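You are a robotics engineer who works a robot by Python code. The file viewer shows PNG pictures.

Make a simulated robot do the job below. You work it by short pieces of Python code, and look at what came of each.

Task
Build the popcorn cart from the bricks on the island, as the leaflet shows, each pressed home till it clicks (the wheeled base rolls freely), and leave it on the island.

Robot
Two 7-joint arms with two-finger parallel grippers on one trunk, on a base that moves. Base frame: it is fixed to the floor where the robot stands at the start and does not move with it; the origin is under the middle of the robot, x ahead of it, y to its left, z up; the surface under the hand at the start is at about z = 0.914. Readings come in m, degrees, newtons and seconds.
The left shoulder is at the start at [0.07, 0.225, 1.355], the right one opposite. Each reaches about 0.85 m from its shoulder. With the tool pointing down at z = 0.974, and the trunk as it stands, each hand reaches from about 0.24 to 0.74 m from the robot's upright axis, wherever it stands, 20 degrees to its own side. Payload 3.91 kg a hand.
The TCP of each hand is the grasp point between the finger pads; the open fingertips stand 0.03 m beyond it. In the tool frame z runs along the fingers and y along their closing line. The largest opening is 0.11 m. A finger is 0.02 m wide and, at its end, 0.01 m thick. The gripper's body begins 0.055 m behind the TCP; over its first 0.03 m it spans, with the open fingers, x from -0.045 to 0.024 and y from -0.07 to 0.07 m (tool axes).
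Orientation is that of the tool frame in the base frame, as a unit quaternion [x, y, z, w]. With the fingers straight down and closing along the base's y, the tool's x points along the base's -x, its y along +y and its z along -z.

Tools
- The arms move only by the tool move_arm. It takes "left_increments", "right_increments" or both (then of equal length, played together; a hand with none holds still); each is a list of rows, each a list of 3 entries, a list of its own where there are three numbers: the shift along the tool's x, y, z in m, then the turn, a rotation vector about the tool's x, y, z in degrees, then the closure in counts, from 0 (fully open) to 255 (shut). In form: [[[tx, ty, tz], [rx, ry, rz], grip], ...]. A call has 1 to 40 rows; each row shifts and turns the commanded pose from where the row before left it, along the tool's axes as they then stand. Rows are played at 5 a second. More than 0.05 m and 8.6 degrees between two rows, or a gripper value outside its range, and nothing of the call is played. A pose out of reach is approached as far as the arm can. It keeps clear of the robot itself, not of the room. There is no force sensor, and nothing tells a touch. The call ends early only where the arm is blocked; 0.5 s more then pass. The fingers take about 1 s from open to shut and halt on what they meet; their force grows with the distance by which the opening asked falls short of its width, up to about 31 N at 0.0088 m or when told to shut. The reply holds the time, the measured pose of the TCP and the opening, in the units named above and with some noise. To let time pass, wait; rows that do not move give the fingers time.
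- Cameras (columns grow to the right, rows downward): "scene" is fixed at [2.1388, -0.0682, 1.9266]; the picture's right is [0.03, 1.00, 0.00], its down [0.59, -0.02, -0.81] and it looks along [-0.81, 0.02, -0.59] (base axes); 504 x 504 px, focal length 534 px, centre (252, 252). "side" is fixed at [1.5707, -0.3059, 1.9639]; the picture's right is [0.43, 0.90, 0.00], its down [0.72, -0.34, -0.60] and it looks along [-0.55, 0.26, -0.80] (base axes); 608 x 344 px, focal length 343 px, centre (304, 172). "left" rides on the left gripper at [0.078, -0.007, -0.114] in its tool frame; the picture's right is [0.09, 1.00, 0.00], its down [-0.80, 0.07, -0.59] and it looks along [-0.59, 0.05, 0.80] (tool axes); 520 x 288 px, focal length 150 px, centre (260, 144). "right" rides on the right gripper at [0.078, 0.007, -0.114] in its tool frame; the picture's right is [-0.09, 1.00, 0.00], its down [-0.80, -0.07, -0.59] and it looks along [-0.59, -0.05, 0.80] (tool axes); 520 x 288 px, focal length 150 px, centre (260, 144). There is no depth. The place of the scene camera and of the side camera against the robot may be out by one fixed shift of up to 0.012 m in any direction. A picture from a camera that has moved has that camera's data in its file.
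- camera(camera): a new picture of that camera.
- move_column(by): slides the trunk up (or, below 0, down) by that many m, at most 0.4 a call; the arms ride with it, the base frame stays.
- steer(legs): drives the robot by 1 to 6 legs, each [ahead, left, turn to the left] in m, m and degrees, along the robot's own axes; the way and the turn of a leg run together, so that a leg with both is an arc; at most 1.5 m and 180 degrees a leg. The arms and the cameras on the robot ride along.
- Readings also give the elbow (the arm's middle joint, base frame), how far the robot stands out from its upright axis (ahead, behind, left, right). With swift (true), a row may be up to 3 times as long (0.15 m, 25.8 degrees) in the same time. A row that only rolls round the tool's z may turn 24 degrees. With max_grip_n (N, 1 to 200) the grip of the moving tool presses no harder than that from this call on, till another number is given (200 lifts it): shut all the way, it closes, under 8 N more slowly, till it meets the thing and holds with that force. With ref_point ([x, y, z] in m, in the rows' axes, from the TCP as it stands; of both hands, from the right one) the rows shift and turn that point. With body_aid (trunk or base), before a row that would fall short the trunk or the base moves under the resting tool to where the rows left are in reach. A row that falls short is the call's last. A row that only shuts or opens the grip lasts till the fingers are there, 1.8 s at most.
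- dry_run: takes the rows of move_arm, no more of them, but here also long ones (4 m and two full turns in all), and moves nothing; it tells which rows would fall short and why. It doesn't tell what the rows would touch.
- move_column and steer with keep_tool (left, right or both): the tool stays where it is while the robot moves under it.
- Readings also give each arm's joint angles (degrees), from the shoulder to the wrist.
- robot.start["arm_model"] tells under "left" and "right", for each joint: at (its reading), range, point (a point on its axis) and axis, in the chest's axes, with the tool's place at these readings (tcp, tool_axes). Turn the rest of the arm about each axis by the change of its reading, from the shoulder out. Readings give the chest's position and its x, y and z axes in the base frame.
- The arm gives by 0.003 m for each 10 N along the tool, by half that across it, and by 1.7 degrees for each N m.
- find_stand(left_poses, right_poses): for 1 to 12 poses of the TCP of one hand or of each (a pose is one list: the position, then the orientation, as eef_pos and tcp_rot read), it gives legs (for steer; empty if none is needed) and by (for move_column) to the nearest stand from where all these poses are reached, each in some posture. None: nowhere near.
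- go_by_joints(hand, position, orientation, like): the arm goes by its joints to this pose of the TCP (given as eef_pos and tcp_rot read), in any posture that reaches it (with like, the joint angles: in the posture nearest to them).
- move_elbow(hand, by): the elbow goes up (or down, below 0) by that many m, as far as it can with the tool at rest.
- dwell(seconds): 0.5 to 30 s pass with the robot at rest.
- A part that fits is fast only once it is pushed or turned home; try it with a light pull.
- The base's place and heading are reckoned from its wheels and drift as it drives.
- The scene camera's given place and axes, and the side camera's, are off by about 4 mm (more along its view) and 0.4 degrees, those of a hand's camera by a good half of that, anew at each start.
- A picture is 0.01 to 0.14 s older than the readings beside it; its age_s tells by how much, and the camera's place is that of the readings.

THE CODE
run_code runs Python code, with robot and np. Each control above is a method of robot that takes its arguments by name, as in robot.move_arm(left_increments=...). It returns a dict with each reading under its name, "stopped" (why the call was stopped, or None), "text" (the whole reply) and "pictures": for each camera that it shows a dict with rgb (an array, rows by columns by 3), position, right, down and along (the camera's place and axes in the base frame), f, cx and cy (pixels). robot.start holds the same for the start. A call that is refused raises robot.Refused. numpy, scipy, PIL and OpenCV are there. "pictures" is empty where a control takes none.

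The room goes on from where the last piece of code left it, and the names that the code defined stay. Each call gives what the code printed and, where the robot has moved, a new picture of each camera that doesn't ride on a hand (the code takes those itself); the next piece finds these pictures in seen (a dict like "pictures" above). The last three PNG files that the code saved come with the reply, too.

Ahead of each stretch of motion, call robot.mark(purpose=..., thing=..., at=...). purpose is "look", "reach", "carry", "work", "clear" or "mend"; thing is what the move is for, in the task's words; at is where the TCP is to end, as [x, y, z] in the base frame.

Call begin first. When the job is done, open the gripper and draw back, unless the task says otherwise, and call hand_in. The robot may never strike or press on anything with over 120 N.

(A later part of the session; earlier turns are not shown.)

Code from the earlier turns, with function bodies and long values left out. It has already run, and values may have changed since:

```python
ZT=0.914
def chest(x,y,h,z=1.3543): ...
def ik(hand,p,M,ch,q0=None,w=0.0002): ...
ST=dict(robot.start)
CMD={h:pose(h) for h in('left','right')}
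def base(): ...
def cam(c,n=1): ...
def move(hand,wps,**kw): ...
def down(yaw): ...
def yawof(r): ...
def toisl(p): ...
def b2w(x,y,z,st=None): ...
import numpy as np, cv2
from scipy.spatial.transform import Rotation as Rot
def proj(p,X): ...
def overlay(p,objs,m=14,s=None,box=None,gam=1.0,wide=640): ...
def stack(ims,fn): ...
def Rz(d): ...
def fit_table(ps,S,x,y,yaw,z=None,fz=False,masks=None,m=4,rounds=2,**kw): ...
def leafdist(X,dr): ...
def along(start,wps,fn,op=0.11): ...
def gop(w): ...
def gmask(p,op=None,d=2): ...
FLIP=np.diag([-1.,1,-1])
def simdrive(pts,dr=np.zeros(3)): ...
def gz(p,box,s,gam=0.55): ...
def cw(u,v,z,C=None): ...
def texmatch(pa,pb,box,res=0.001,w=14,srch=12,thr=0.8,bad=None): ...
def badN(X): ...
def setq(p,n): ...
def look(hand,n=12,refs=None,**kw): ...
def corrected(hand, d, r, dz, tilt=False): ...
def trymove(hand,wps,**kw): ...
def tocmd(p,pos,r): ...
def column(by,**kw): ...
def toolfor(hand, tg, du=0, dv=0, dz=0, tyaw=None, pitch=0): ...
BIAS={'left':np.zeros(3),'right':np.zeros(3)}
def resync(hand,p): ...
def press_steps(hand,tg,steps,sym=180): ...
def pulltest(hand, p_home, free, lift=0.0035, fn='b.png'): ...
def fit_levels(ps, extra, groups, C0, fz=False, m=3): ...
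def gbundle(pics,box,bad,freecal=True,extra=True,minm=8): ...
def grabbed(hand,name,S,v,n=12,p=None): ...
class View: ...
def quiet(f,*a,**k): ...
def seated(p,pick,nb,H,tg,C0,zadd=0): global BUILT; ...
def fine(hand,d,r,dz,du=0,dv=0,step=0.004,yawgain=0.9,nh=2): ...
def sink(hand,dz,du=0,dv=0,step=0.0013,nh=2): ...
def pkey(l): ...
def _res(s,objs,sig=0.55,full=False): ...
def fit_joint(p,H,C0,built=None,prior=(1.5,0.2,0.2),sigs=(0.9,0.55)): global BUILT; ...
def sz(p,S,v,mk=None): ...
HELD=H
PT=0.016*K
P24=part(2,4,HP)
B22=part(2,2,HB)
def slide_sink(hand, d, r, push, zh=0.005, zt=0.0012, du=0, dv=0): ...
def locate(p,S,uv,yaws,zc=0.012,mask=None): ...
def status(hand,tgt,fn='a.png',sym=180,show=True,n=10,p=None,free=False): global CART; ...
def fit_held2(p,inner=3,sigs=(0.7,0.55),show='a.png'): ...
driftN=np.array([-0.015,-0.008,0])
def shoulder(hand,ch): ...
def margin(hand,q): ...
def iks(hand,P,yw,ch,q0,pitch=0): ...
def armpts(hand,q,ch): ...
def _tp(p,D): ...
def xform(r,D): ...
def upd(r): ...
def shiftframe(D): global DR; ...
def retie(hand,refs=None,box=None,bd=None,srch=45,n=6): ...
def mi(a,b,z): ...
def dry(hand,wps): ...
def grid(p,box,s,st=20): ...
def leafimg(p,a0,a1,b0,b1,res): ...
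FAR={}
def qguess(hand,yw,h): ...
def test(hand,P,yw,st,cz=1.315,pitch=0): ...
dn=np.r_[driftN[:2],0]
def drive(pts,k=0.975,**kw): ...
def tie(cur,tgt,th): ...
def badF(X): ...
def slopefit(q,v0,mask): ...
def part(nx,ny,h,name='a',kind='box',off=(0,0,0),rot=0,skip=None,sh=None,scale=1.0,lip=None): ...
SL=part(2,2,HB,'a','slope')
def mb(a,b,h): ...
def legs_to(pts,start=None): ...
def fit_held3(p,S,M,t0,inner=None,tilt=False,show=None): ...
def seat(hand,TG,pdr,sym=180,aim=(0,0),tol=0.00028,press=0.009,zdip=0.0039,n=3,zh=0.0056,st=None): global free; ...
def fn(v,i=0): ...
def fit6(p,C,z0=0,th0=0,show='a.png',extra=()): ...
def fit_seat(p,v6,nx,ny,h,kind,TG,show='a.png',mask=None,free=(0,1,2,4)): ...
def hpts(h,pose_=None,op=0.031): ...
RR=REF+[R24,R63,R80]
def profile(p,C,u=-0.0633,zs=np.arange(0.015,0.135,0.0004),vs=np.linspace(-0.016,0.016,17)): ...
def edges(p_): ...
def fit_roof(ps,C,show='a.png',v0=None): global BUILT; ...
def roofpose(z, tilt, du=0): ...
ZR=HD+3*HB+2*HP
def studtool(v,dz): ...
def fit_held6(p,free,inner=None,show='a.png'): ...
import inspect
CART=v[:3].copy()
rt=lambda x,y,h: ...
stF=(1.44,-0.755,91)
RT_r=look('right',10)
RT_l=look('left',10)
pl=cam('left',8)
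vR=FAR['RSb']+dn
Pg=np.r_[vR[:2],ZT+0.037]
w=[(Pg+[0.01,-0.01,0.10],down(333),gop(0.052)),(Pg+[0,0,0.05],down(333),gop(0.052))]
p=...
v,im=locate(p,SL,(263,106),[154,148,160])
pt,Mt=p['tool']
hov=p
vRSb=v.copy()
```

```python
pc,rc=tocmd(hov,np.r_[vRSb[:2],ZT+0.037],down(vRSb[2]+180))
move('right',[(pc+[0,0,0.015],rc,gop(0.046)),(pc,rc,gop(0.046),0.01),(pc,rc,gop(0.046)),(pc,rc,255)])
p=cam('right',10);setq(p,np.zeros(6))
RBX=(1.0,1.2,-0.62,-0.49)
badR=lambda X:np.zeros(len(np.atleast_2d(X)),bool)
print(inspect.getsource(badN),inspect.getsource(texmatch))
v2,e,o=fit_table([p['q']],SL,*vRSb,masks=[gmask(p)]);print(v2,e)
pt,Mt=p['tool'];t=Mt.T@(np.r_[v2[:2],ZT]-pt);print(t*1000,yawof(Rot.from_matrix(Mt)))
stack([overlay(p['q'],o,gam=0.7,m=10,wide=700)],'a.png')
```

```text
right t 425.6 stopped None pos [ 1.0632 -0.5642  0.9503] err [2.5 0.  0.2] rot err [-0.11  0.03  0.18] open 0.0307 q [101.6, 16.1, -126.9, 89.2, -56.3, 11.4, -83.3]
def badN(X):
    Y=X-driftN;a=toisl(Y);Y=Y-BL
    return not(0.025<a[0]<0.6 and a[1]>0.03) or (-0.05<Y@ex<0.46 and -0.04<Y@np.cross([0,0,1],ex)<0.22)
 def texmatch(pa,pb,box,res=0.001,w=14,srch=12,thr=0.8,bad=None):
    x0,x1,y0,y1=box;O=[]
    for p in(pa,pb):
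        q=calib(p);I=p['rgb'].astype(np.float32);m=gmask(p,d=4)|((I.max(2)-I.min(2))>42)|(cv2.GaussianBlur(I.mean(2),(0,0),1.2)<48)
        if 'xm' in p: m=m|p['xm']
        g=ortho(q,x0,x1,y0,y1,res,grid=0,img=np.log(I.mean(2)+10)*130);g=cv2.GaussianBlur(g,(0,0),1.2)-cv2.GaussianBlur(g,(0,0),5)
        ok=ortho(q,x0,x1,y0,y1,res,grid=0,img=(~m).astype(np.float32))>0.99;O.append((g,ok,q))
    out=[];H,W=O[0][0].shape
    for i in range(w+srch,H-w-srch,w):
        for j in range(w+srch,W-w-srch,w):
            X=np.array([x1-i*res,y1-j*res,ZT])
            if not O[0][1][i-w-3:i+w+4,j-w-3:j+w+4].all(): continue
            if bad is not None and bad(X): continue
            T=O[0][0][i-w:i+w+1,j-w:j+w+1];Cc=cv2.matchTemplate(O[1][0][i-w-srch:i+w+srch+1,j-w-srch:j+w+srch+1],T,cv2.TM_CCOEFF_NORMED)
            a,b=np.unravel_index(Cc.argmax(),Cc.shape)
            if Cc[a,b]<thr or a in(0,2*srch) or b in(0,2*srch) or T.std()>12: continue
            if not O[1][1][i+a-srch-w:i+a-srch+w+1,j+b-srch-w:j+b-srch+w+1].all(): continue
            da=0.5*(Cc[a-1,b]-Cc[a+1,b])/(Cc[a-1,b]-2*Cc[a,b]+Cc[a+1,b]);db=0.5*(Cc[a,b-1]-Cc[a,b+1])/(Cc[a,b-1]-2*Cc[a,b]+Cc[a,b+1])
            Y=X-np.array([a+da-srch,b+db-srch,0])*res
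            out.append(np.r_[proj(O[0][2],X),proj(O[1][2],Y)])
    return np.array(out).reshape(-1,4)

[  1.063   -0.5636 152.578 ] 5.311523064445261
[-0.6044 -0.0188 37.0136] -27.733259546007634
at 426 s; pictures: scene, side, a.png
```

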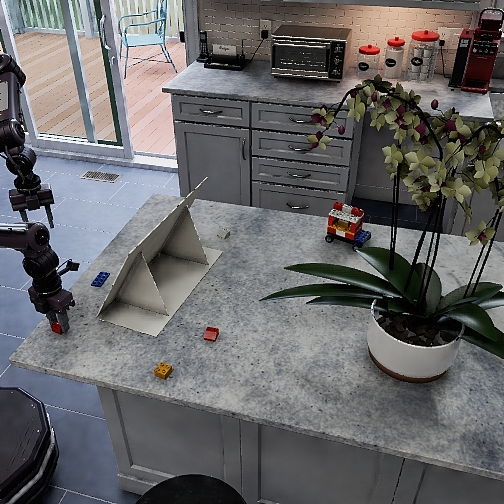

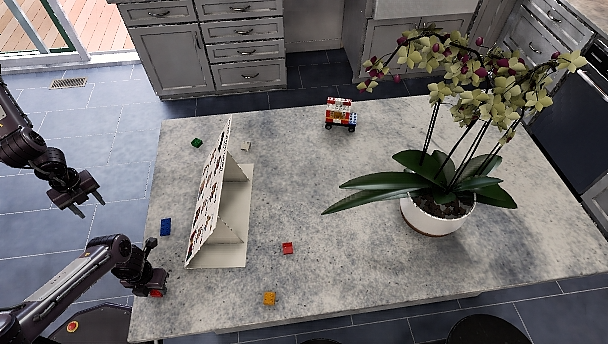

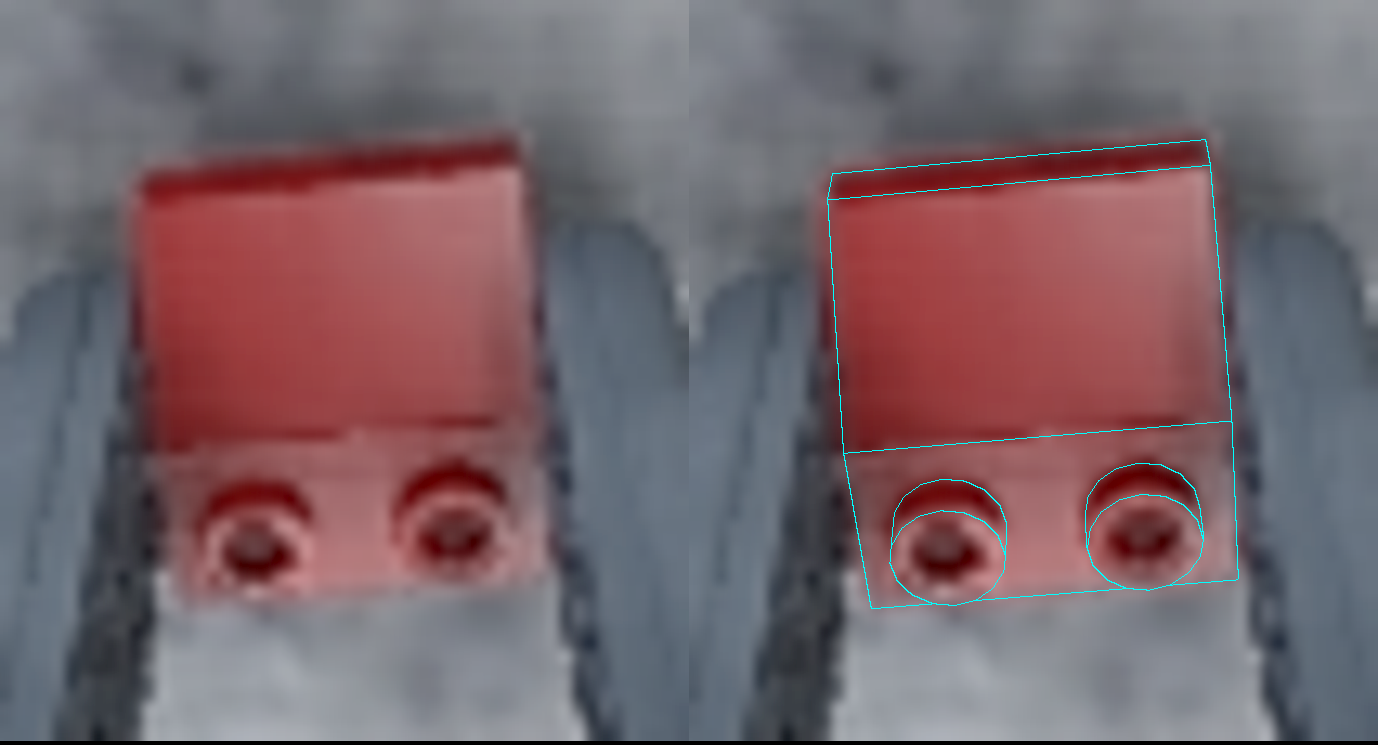

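```python
HELD['right']=dict(name='red slope',S=SL,M=FLIP@Rz(180),t=np.array([-0.0001,0,0.0363]),pick=p)
hb=base();Pt=b2w(0.38,-0.2,1.11)
robot.mark(purpose='carry',thing='red slope',at=list(map(float,cw(-3*PT,-PT,ZR+0.037))))
pc,rc=CMD['right']
w=[(pc+[0,0,0.03],rc,255),(pc+[0.03,-0.04,0.10],down(315),255),(Pt,down(hb[2]+163),255)]
print(along(CMD['right'],w,lambda X:leafdist(X,driftN),0.031))
if trymove('right',w):
    p=cam('right',10);v=fit_held3(p,SL,HELD['right']['M'],HELD['right']['t'],show='a.png');v=fit_held3(p,SL,HELD['right']['M'],HELD['right']['t'],inner=4)
    simdrive([rt(1.33,-1.0,85),rt(*stF)],driftN)
```

```text
[np.float64(0.064), np.float64(0.073), np.float64(0.145)]
right t 429.4 stopped None pos [ 1.1724 -0.6917  1.1105] err [ 1.8 -1.4  0.5] rot err [0.22 0.29 0.26] open 0.0307 q [129.2, 51.4, -121.9, 129.5, -74.9, 17.8, 0.7]
243 [-0.74 -0.31 35.8 ] [0.16] 5.0
243 [-1.19 -0.32 37.42] [-0.07] 5.0
leaflet, counter-to-axis, cabinet-to-base, stool legs-to-base
[[0.163 0.35  0.187 0.359]
 [0.095 0.276 0.168 0.091]]
at 429 s; pictures: scene, side, a.png
```

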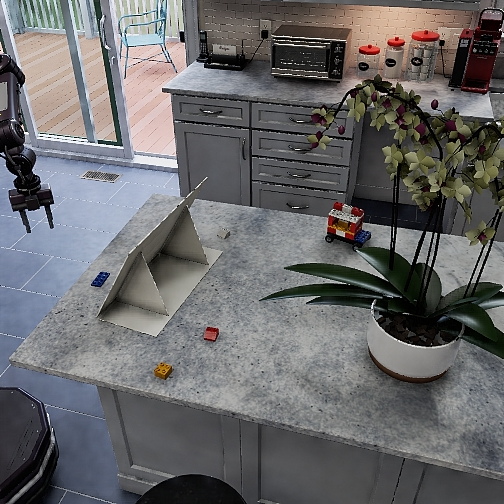

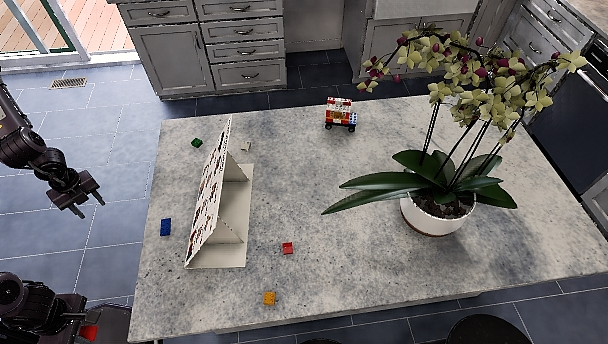

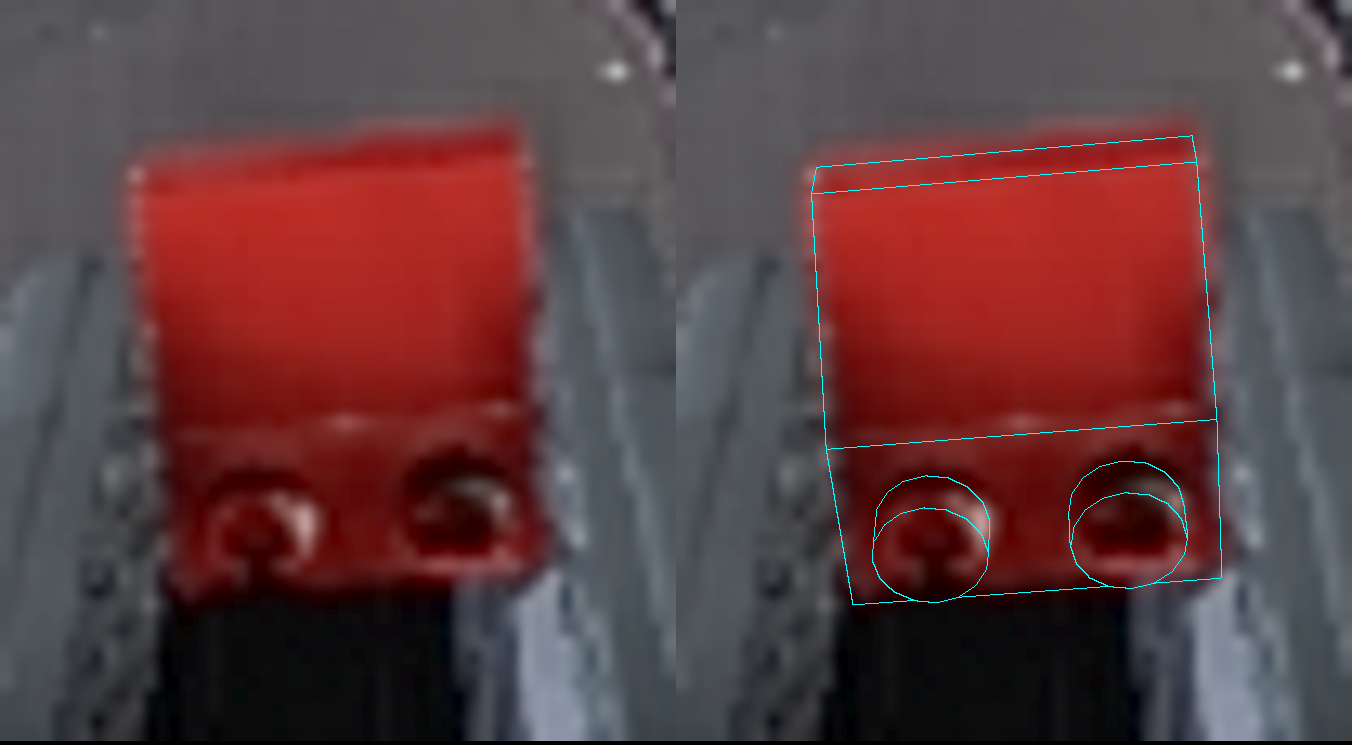

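```python
robot.mark(purpose='reach',thing='second red slope',at=[float(FAR['RSd'][0]),float(FAR['RSd'][1]),0.951])
drive([rt(1.33,-1.0,85),rt(1.445,-0.765,91)],k=1)
pl=cam('left',8);setq(pl,np.zeros(6))
for k in ('Y22b','RSd','B24b'): print(k,np.round(proj(pl['q'],np.r_[FAR[k][:2],ZT+0.01]+dn),1))
stack([gz(pl,None,2,0.8)],'a.png')
```

```text
drive 434.3 None [ 1.4314 -0.769  90.8835] aim [ 1.43  -0.773 91.   ]
Y22b [323.4 103.3]
RSd [420.9  77.7]
B24b [  802.6 -1813.1]
at 434 s; pictures: scene, side, a.png
```

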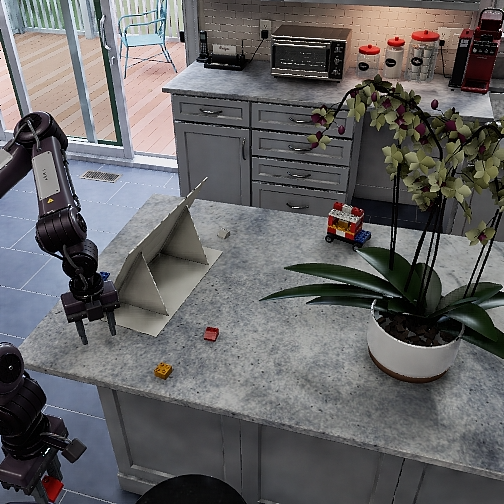

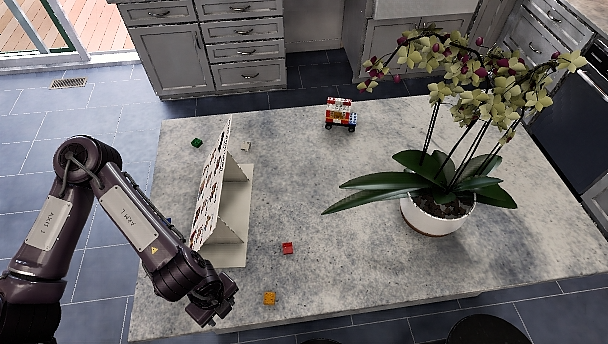

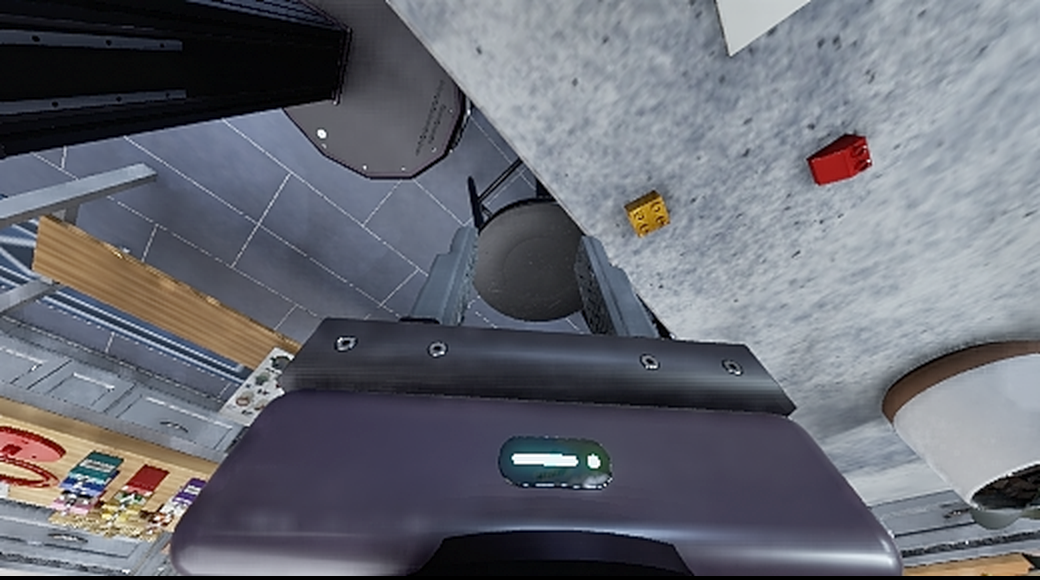

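```python
vy,im1=locate(pl,B22,(323.5,107),[61,50,70]);vd,im2=locate(pl,SL,(420,80),[-17,-30,-5]);stack([im1,im2],'a.png')
print(vy-(FAR['Y22b']+dn),vd-(FAR['RSd']+dn))
print(ST['left_elbow'],ST['left_joint angles'])
```

```text
[(np.float64(11.9), [1.2304, -0.2653, 62.9138]), (np.float64(11.9), [1.2305, -0.2654, 62.7707]), (np.float64(11.9), [1.2304, -0.2653, 63.0012])]
[(np.float64(9.6), [1.1053, -0.1543, -15.6675]), (np.float64(9.6), [1.1054, -0.1542, -15.6208]), (np.float64(9.6), [1.1053, -0.1542, -15.6121])]
[ 0.0057  0.0058 91.4742] [   0.0044    0.0034 -358.4489]
[1.00426, -0.51671, 1.4414] [125.8, 44.5, -120.3, 127.6, -71.5, 17.0, 104.6]
at 434 s; pictures: a.png
```

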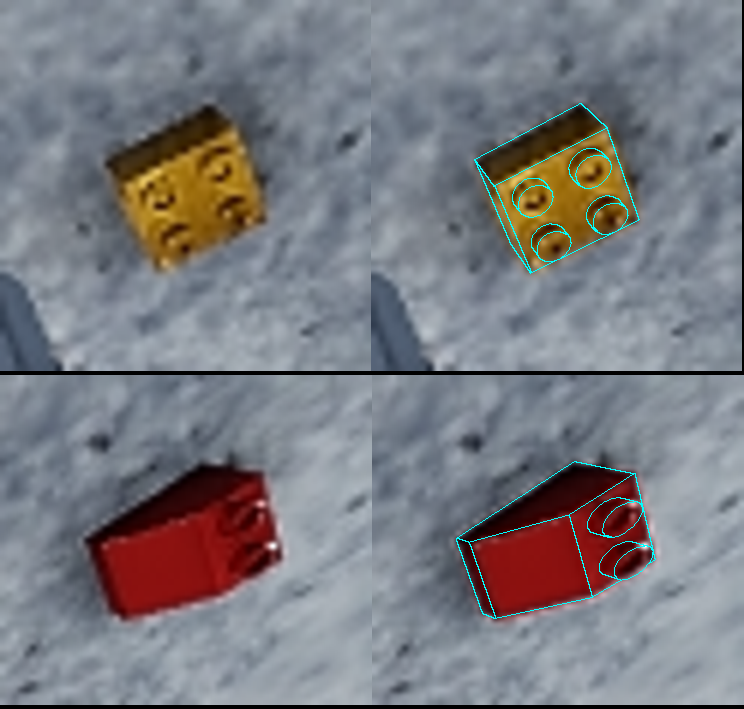

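```python
tie(vy,FAR['Y22b']+dn,-1.0)
vD=np.r_[(FAR['RSd']+dn)[:2],-16.7];Pg=np.r_[vD[:2],ZT+0.037]
print(CMD['left'][0],yawof(CMD['left'][1]),base())
w=[(np.array([1.225,-0.25,1.08]),down(2),gop(0.052)),(Pg+[0.03,-0.005,0.085],down(-14),gop(0.052)),(Pg+[0,0,0.05],down(-16.7),gop(0.052))]
print(along(CMD['left'],w+[(Pg,down(-16.7))],lambda X:leafdist(X,driftN),0.052))
ch=chest(*base(),1.315);q=np.array(ST['left_joint angles'])
for ww in w+[(Pg,down(-16.7))]:
    q,e,er=ik('left',ww[0],ww[1].as_matrix(),ch,q);X,J=armpts('left',q,ch);print(q.round(0),round(e,4),round(leafdist(X,driftN),3),J[3].round(3))
print(dry('left',w+[(Pg,down(-16.7),100)]))
```

```text
[ 1.2507 -0.3962  1.099 ] 24.982991456296403 [ 1.4168 -0.7782 89.8835]
[np.float64(0.055), np.float64(0.08), np.float64(0.109), np.float64(0.092)]
[ 120.   31. -130.   93.  -65.   24.   61.] 0.0 0.17 [ 1.054 -0.468  1.438]
[ 107.   27. -133.   62.  -66.   29.   22.] 0.0 0.171 [ 1.071 -0.439  1.384]
[ 102.   28. -134.   57.  -62.   30.   15.] 0.0 0.141 [ 1.068 -0.435  1.361]
[  96.   26. -134.   53.  -58.   28.   16.] 0.0 0.107 [ 1.076 -0.429  1.331]
every row is in reach
at 434 s; pictures: scene, side
```

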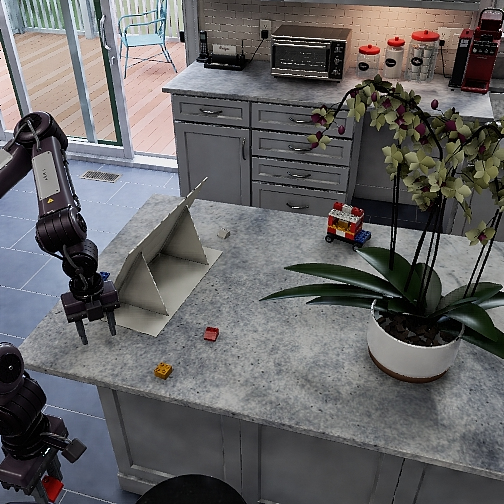

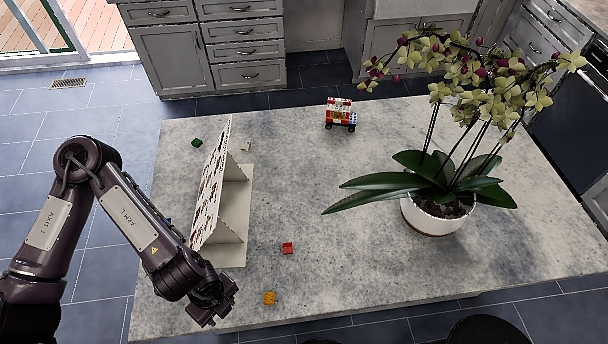

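```python
w[0]=(np.array([1.24,-0.25,1.08]),down(0),gop(0.052))
print(along(CMD['left'],w,lambda X:leafdist(X,driftN),0.052))
move('left',w)
hov=cam('left',10);setq(hov,np.zeros(6));uv=proj(hov['q'],np.r_[vD[:2],ZT+0.012])
vRSd,im=locate(hov,SL,uv,[-17,-12,-22]);stack([im],'a.png')
print(vRSd,ST['left_elbow'])
ch=chest(*base(),1.315);q=np.array(ST['left_joint angles']);X,J=armpts('left',q,ch);print(leafdist(X,driftN),J[3])
q,e,er=ik('left',Pg,down(-16.7).as_matrix(),ch,q);X,J=armpts('left',q,ch);print(q.round(0),leafdist(X,driftN),J[3])
```

```text
[np.float64(0.062), np.float64(0.09), np.float64(0.109)]
left t 436.8 stopped None pos [ 1.0997 -0.1556  1.0016] err [-1.2  2.   0.6] rot err [ 0.08 -0.24 -0.32] open 0.0524 q [100.0, 29.2, -127.8, 54.9, -66.6, 25.7, 11.6]
[(np.float64(8.3), [1.1004, -0.1558, -17.2171]), (np.float64(8.3), [1.1004, -0.1558, -17.3266]), (np.float64(8.3), [1.1004, -0.1558, -17.3329])]
[  1.1004  -0.1558 -17.2171] [1.06295, -0.43922, 1.3535]
0.13875221938626528 [ 1.0619 -0.4369  1.3508]
[  94.   27. -128.   51.  -62.   25.   12.] 0.10320507509409466 [ 1.0725 -0.4297  1.321 ]
at 437 s; pictures: scene, side, a.png
```

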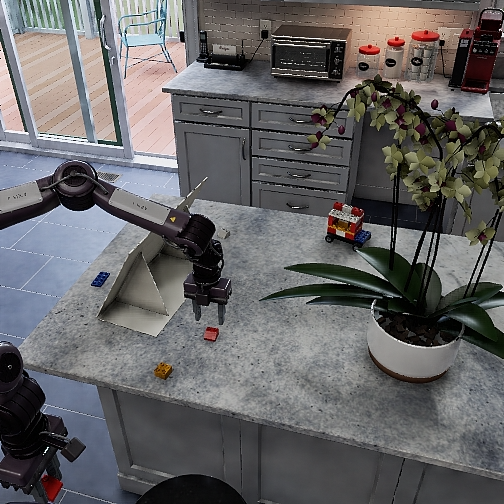

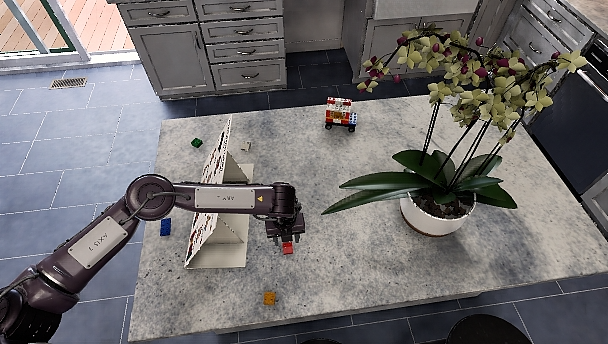

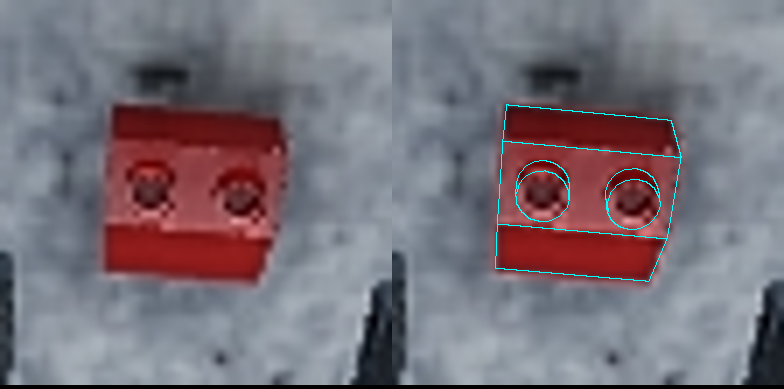

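```python
pc,rc=tocmd(hov,np.r_[vRSd[:2],ZT+0.037],down(vRSd[2]))
move('left',[(pc+[0,0,0.015],rc,gop(0.046)),(pc,rc,gop(0.046),0.01),(pc,rc,gop(0.046)),(pc,rc,255)])
p=cam('left',10);setq(p,np.zeros(6))
v2,e,o=fit_table([p['q']],SL,*vRSd,masks=[gmask(p)]);print(v2,e)
pt,Mt=p['tool'];t=Mt.T@(np.r_[v2[:2],ZT]-pt);print(t*1000,yawof(Rot.from_matrix(Mt)))
stack([overlay(p['q'],o,gam=0.7,m=10,wide=600)],'a.png')
fit_held3(p,SL,FLIP@Rz(0),np.array([t[0],0,t[2]]))
```

```text
left t 438.7 stopped None pos [ 1.1028 -0.1574  0.9497] err [-0.5 -0.6 -0.3] rot err [ 0.02  0.11 -0.05] open 0.0305 q [92.4, 27.6, -124.6, 50.2, -64.3, 22.2, 10.3]
[  1.1009  -0.1557 -17.4766] 7.5256987848939625
[ 2.0017  0.121  37.2896] -16.96393229359505
246 [ 3.45 -0.05 34.51] [0.28] 7.6
at 439 s; pictures: scene, side, a.png
```

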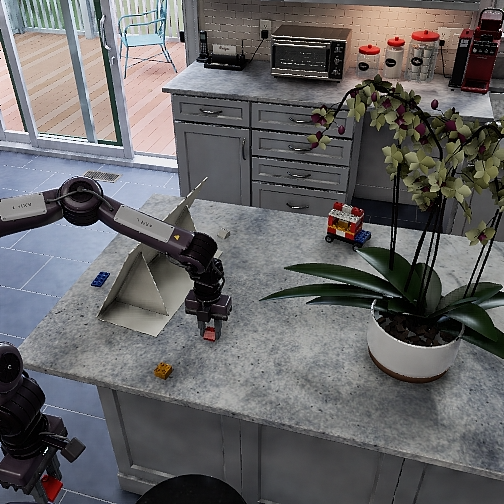

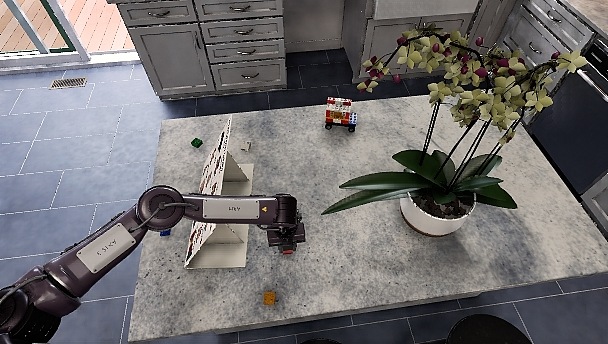

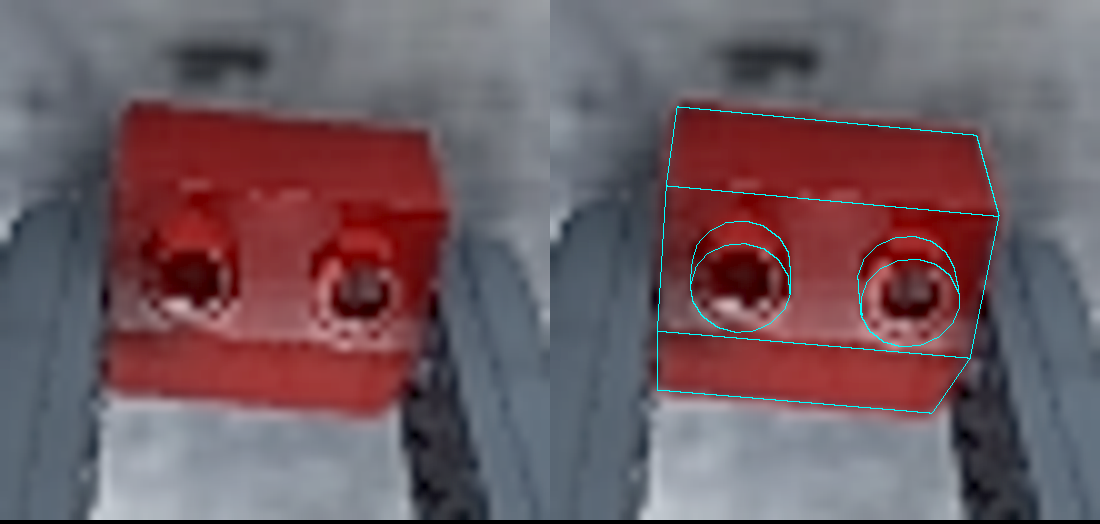

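```python
HELD['left']=dict(name='red slope',S=SL,M=FLIP@Rz(0),t=np.array([0.0025,0,0.0364]),pick=p)
hb=base();Pt=b2w(0.38,0.16,1.10)
robot.mark(purpose='carry',thing='red slope',at=list(map(float,cw(PT,-PT,ZR+0.037))))
pc,rc=CMD['left']
w=[(pc+[0,0,0.03],rc,255),(pc+[0.04,-0.01,0.085],down(-12),255),(np.array([1.245,-0.25,1.08]),down(5),255),(Pt,down(hb[2]-65),255)]
print(along(CMD['left'],w,lambda X:leafdist(X,driftN),0.031))
if trymove('left',w):
    back=[rt(1.30,-1.04,85),(0.30,-0.90,60),(-0.06,-0.45,20)]
    print(np.round(legs_to(back),3))
    simdrive(back+[mb(-0.355,0.76,-17.5)],driftN)
```

```text
[np.float64(0.102), np.float64(0.112), np.float64(0.088), np.float64(0.067)]
left t 441.5 stopped None pos [ 1.2551 -0.3967  1.0986] err [-2.6  1.2 -1.4] rot err [-0.05  0.22 -0.15] open 0.0305 q [123.6, 43.6, -117.7, 127.2, -73.1, 16.7, 105.2]
[[ -0.275   0.12   -4.884]
 [ -0.156   0.992 -25.   ]
 [  0.014   0.588 -40.   ]]
leaflet, counter-to-axis, cabinet-to-base, stool legs-to-base
[[0.111 0.274 0.168 0.118]
 [0.194 0.38  0.197 0.426]
 [0.332 0.366 0.129 0.84 ]
 [0.201 0.355 0.09  0.939]]
at 442 s; pictures: scene, side
```

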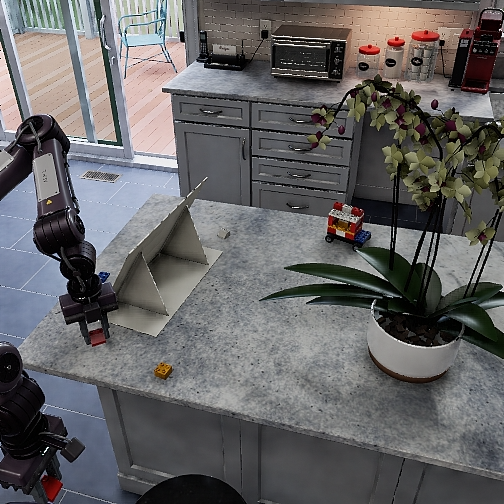

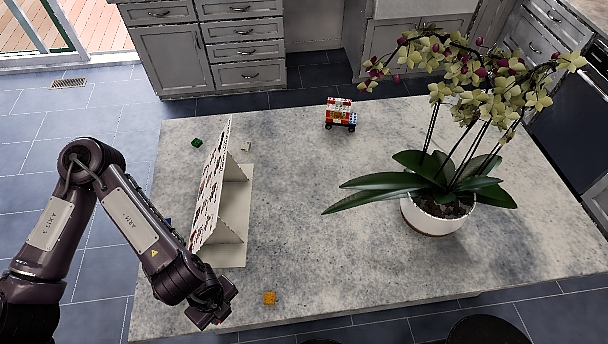

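```python
drive(back,k=1)
simdrive([mb(-0.355,0.76,-17.5)],driftN)
drive([mb(-0.355,0.76,-17.5)],k=1)
v=retie('left',refs=RR+[RT_l,RT_r])
print(base(),toisl(base()[:2]-driftN[:2]))
```

```text
drive 452.0 None [-0.0548 -0.4553 19.4835] aim [-0.06 -0.45 20.  ]
leaflet, counter-to-axis, cabinet-to-base, stool legs-to-base
[[0.196 0.355 0.09  0.939]]
drive 457.1 None [  0.2216   0.4348 -18.5165] aim [  0.209   0.424 -17.5  ]
retie 651 inliers 651 shift [5.  1.6] turn 0.77
[  0.2272   0.4278 -17.745 ] [-0.3393  0.7695]
at 457 s; pictures: scene, side
```

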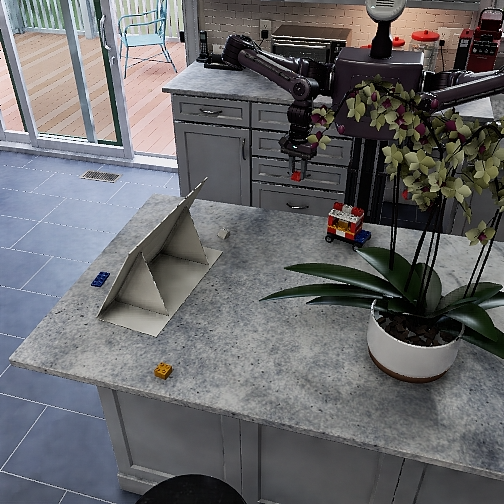

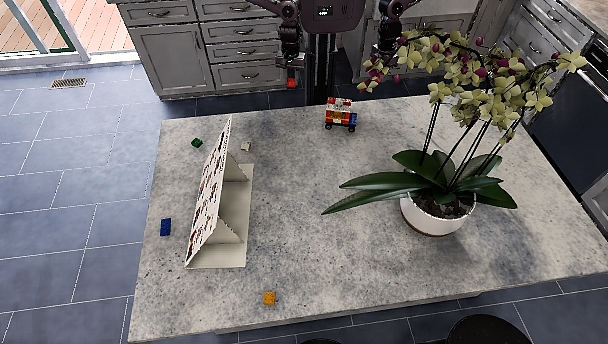

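```python
pl=look('left',12,refs=RR+[RT_l]);pr=look('right',12,refs=RR+[RT_r])
for h,p_ in (('left',pl),('right',pr)):
    H=HELD[h];BIAS[h]=p_['tool'][0]-CMD[h][0]
    fit_held3(p_,SL,H['M'],H['t']);fit_held3(p_,SL,H['M'],H['t'],inner=4)
    fit_held2(p_,inner=4,show=h[0]+'.png');fit_held2(p_,inner=40,show=None)
print(BIAS)
TG=np.array([PT,-PT,ZR,-90])
P1,r1=toolfor('left',TG,dv=-0.003,dz=0.032,tyaw=-90)
print(P1,test('left',P1,CART[2]-90,tuple(base())),ST['left_joint angles'])
```

```text
loc 248 645 n [-0.26  0.74 -0.05 -0.17 -0.05 -0.04] res 0.07 tool [0.6384 0.4623 1.0986] -cmd [0.45 1.8  0.19] [-0.16  0.06  0.04]
loc 249 425 n [-0.09  1.98  0.83  0.01  0.11 -0.07] res 0.08 tool [0.5232 0.1189 1.1092] -cmd [-0.14  1.89 -1.21] [ 0.05 -0.21  0.03]
248 [ 3.02  0.01 35.57] [0.6] 9.1
248 [ 2.8   0.14 35.94] [0.44] 8.3
held t [ 2.65  0.14 36.4 ] dyaw 0.45 rms 8.3
held t [ 2.69  0.13 36.4 ] dyaw 0.46 rms 9.1
249 [-0.96  0.24 38.08] [-0.5] 6.4
249 [-1.22  0.19 38.41] [-0.46] 7.5
held t [-0.26  0.15 36.3 ] dyaw -0.4 rms 7.5
held t [-0.1   0.03 36.3 ] dyaw -0.17 rms 6.5
{'left': array([0.0005, 0.0018, 0.0002]), 'right': array([-0.0001,  0.0019, -0.0012])}
[0.6905 0.2803 1.0839] [ 108.   10. -108.   87.  -76.   19.  150.] e=0 0 m=8 [123.5, 43.6, -117.7, 127.3, -73.0, 16.5, 105.3]
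at 457 s; pictures: l.png, r.png
```

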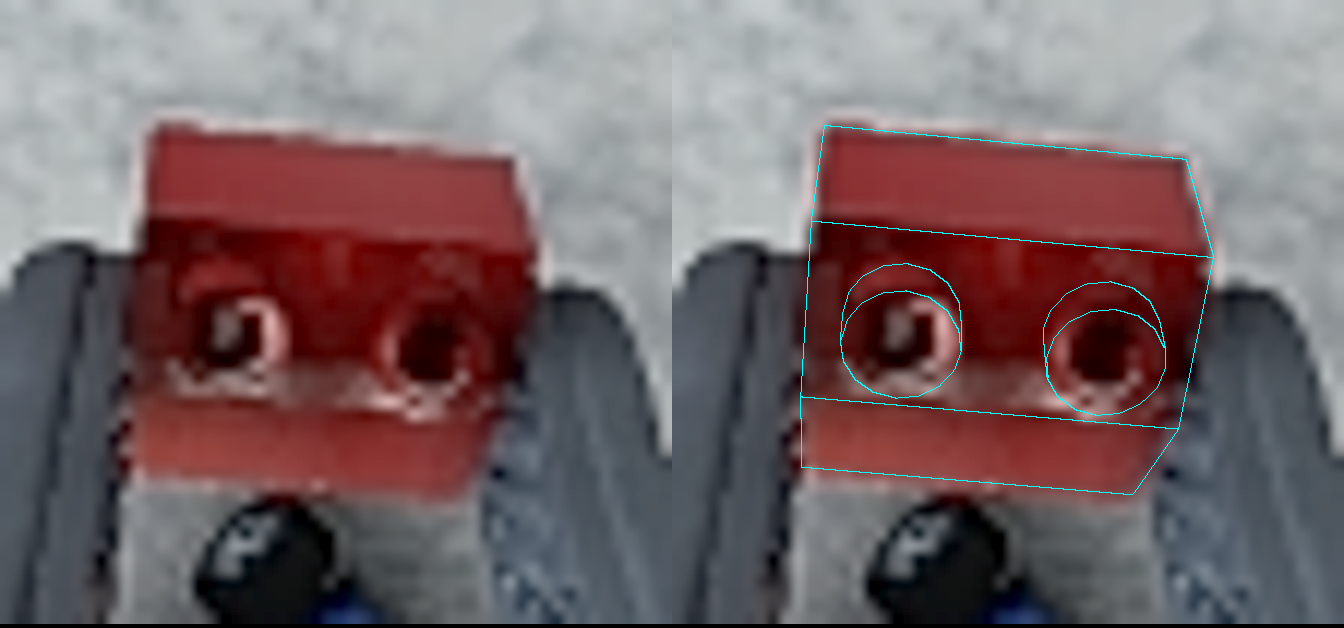

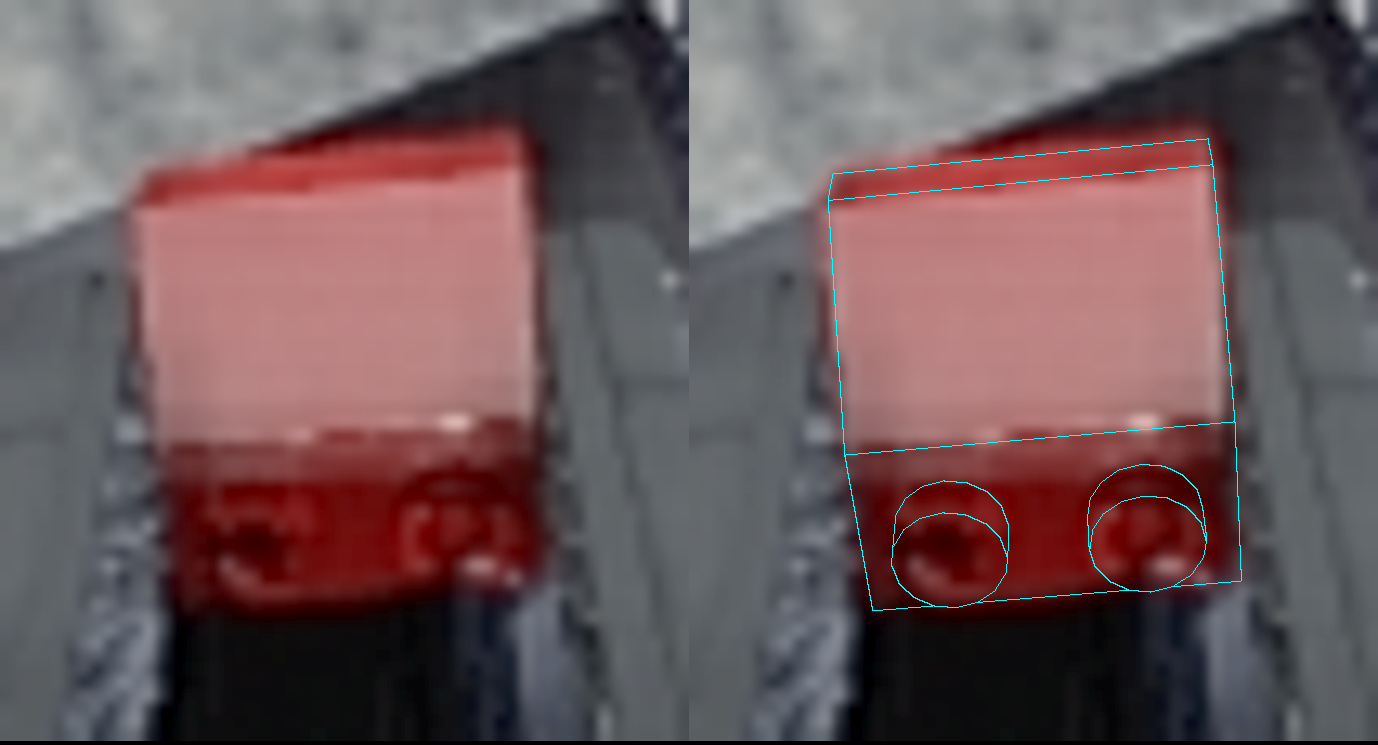

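```python
HELD['left'].update(t=np.array([0.0027,0.0001,0.0363]),M=Rz(0.45)@FLIP)
P1,r1=toolfor('left',TG,dv=-0.003,dz=0.030,tyaw=-90+0.45)
robot.mark(purpose='carry',thing='red slope',at=list(map(float,P1-[0,0,0.03])))
if trymove('left',[(P1+[-0.005,0.03,0.012],down(-42),255),(P1,r1,255),(P1,r1,255)]):
    p,d,r=status('left',TG,sym=360)
```

```text
left t 459.9 stopped None pos [0.6919 0.2831 1.0829] err [1.3 3.  1.1] rot err [-0.04  0.25 -0.13] open 0.0305 q [111.8, 10.0, -112.7, 89.2, -71.3, 21.7, 152.5]
[250] offset [ 1.71 -2.75 30.2 ] rot [0.1  0.25 0.03] | cart [ 0.6643  0.2811 55.3764] held d [-0. -0.  0.] rms 11.7 | tool-cmd [1.4  3.41 0.38] n [-1.5  1.7 -1.   0.  -0.  -0.1]
at 460 s; pictures: scene, side, a.png
```

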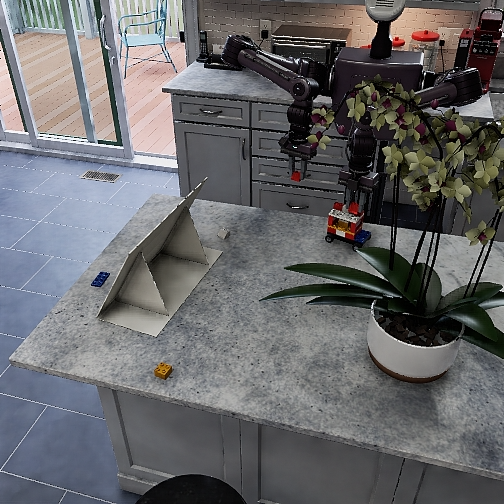

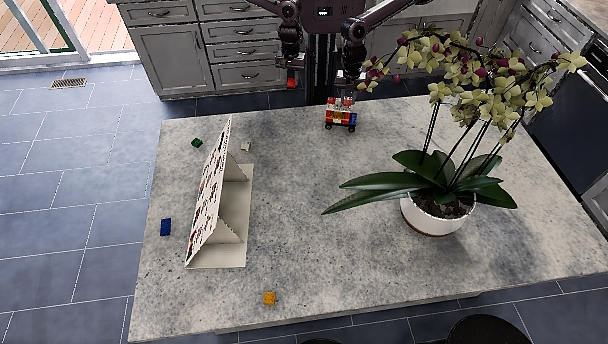

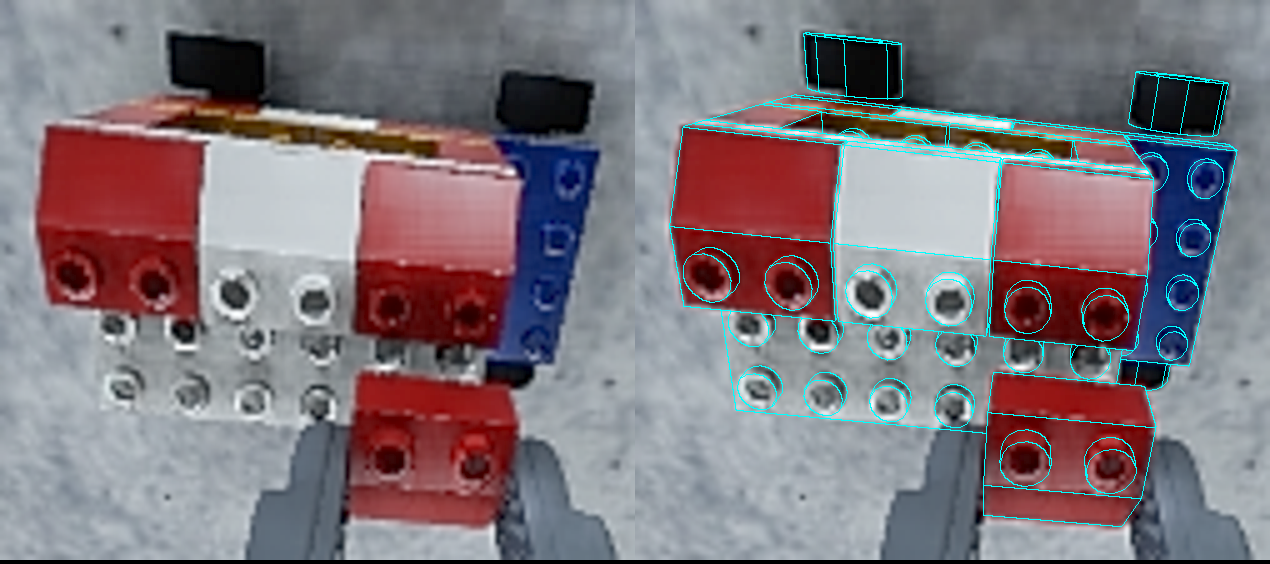

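```python
print(fit_levels([p],(),[[11],[12],[13]],CART))
p1,r1=corrected('left',d-[0,-0.0018,0],r*[0,0,0],0.021);p2,r2=corrected('left',d-[0,-0.0011,0],r*[0,0,0],0.0062)
move('left',[(p1,r1,255,0.005),(p2,r2,255,0.005),(p2,r2,255),(p2,r2,255)])
p,d,r=status('left',TG,sym=360)
```

```text
levels [ 0.6643  0.2811 55.3716] [0.3  0.35 0.04] 13.3
[ 0.6643  0.2811 55.3716  0.0003  0.0004  0.    ]
left t 461.4 stopped None pos [0.6912 0.2831 1.0582] err [2.9 3.5 0.4] rot err [-0.04  0.25 -0.02] open 0.0305 q [109.9, 9.4, -114.7, 89.5, -68.6, 19.8, 153.5]
[251] offset [ 0.57 -1.4   5.95] rot [0.08 0.23 0.1 ] | cart [ 0.6643  0.2811 55.3795] held d [-0.01 -0.   -0.  ] rms 11.0 | tool-cmd [1.89 3.71 0.13] n [-1.1  1.5 -2.   0.1  0.  -0. ]
at 461 s; pictures: scene, side, a.png
```

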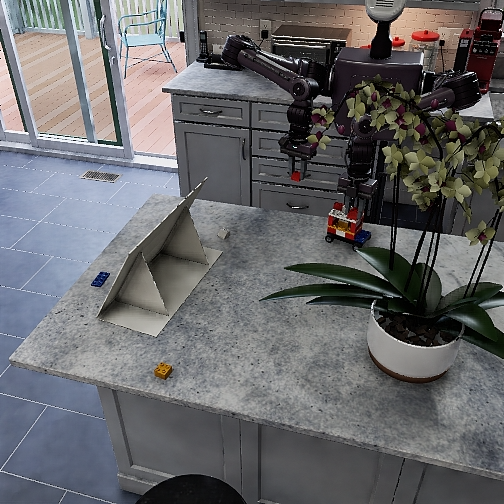

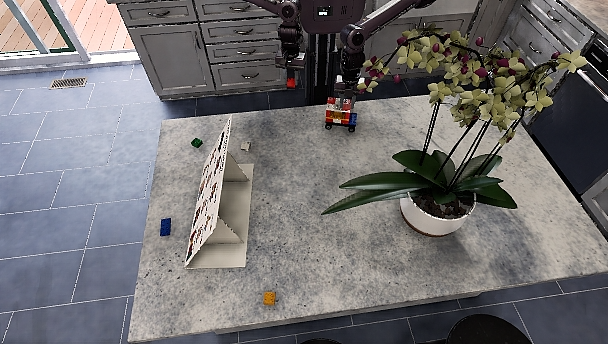

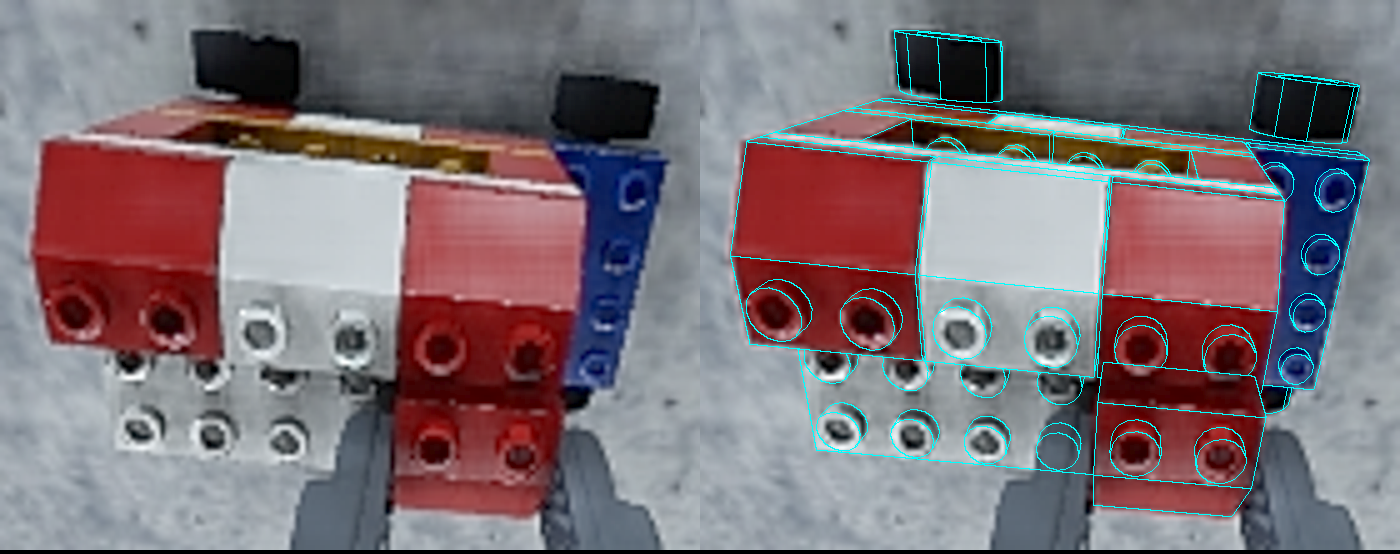

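```python
robot.mark(purpose='work',thing='red slope',at=list(map(float,CMD['left'][0]-[0,0,d[2]])))
free=p['free'].copy()
slide_sink('left',d,r,(0,0.0003),zh=0.0054,zt=0.0016)
p,d,r=status('left',TG,sym=360)
```

```text
left t 462.9 stopped None pos [0.6892 0.2819 1.0574] err [2.6 1.7 4. ] rot err [-0.04  0.25 -0.02] open 0.0305 q [109.6, 9.4, -114.7, 89.6, -68.5, 19.5, 153.7]
[252] offset [0.12 0.15 4.18] rot [0.04 0.27 0.17] | cart [ 0.664   0.2808 55.3278] held d [-0.01 -0.    0.  ] rms 11.1 | tool-cmd [1.86 3.38 2.71] n [-1.3  1.7 -0.7  0.   0.   0.1]
at 463 s; pictures: scene, side, a.png
```

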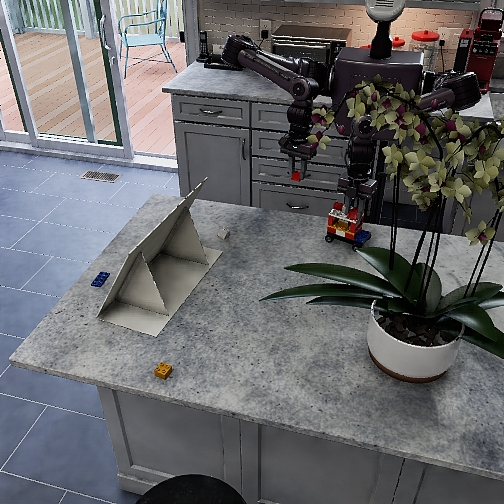

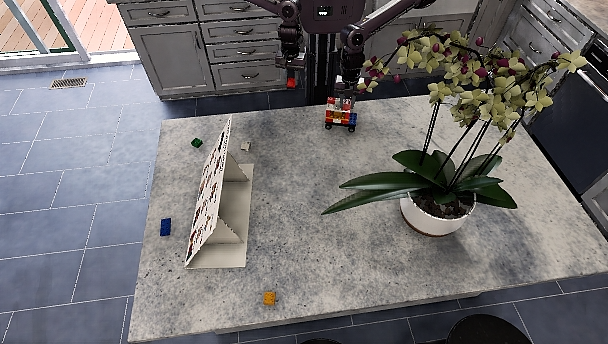

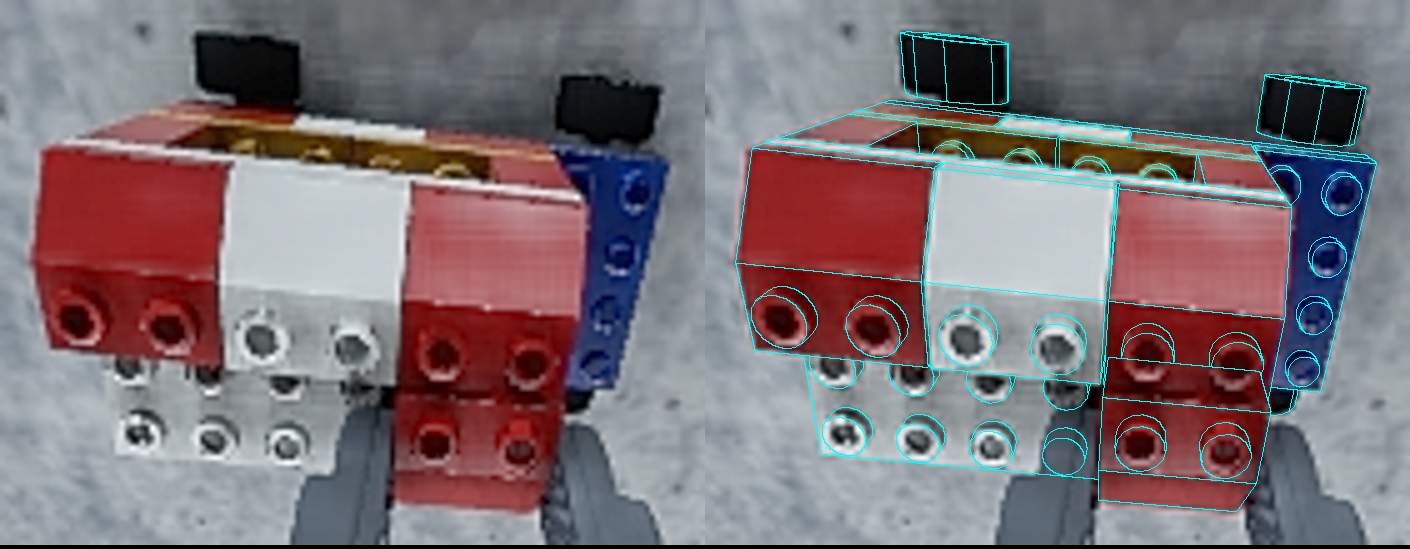

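```python
sink('left',0.0055,step=0.0018)
p,d,r=status('left',TG,sym=360)
```

```text
left t 464.2 stopped None pos [0.6896 0.2816 1.0534] err [3.  1.4 5.5] rot err [-0.04  0.25 -0.02] open 0.0305 q [109.1, 9.1, -114.8, 89.1, -68.4, 19.3, 153.5]
[253] offset [0.11 0.12 0.99] rot [0.13 0.23 0.12] | cart [ 0.6636  0.28   55.3765] held d [-0.01 -0.   -0.  ] rms 11.0 | tool-cmd [1.51 2.57 5.01] n [-1.4 -0.2  0.6 -0.  -0.  -0.1]
at 464 s; pictures: scene, side, a.png
```

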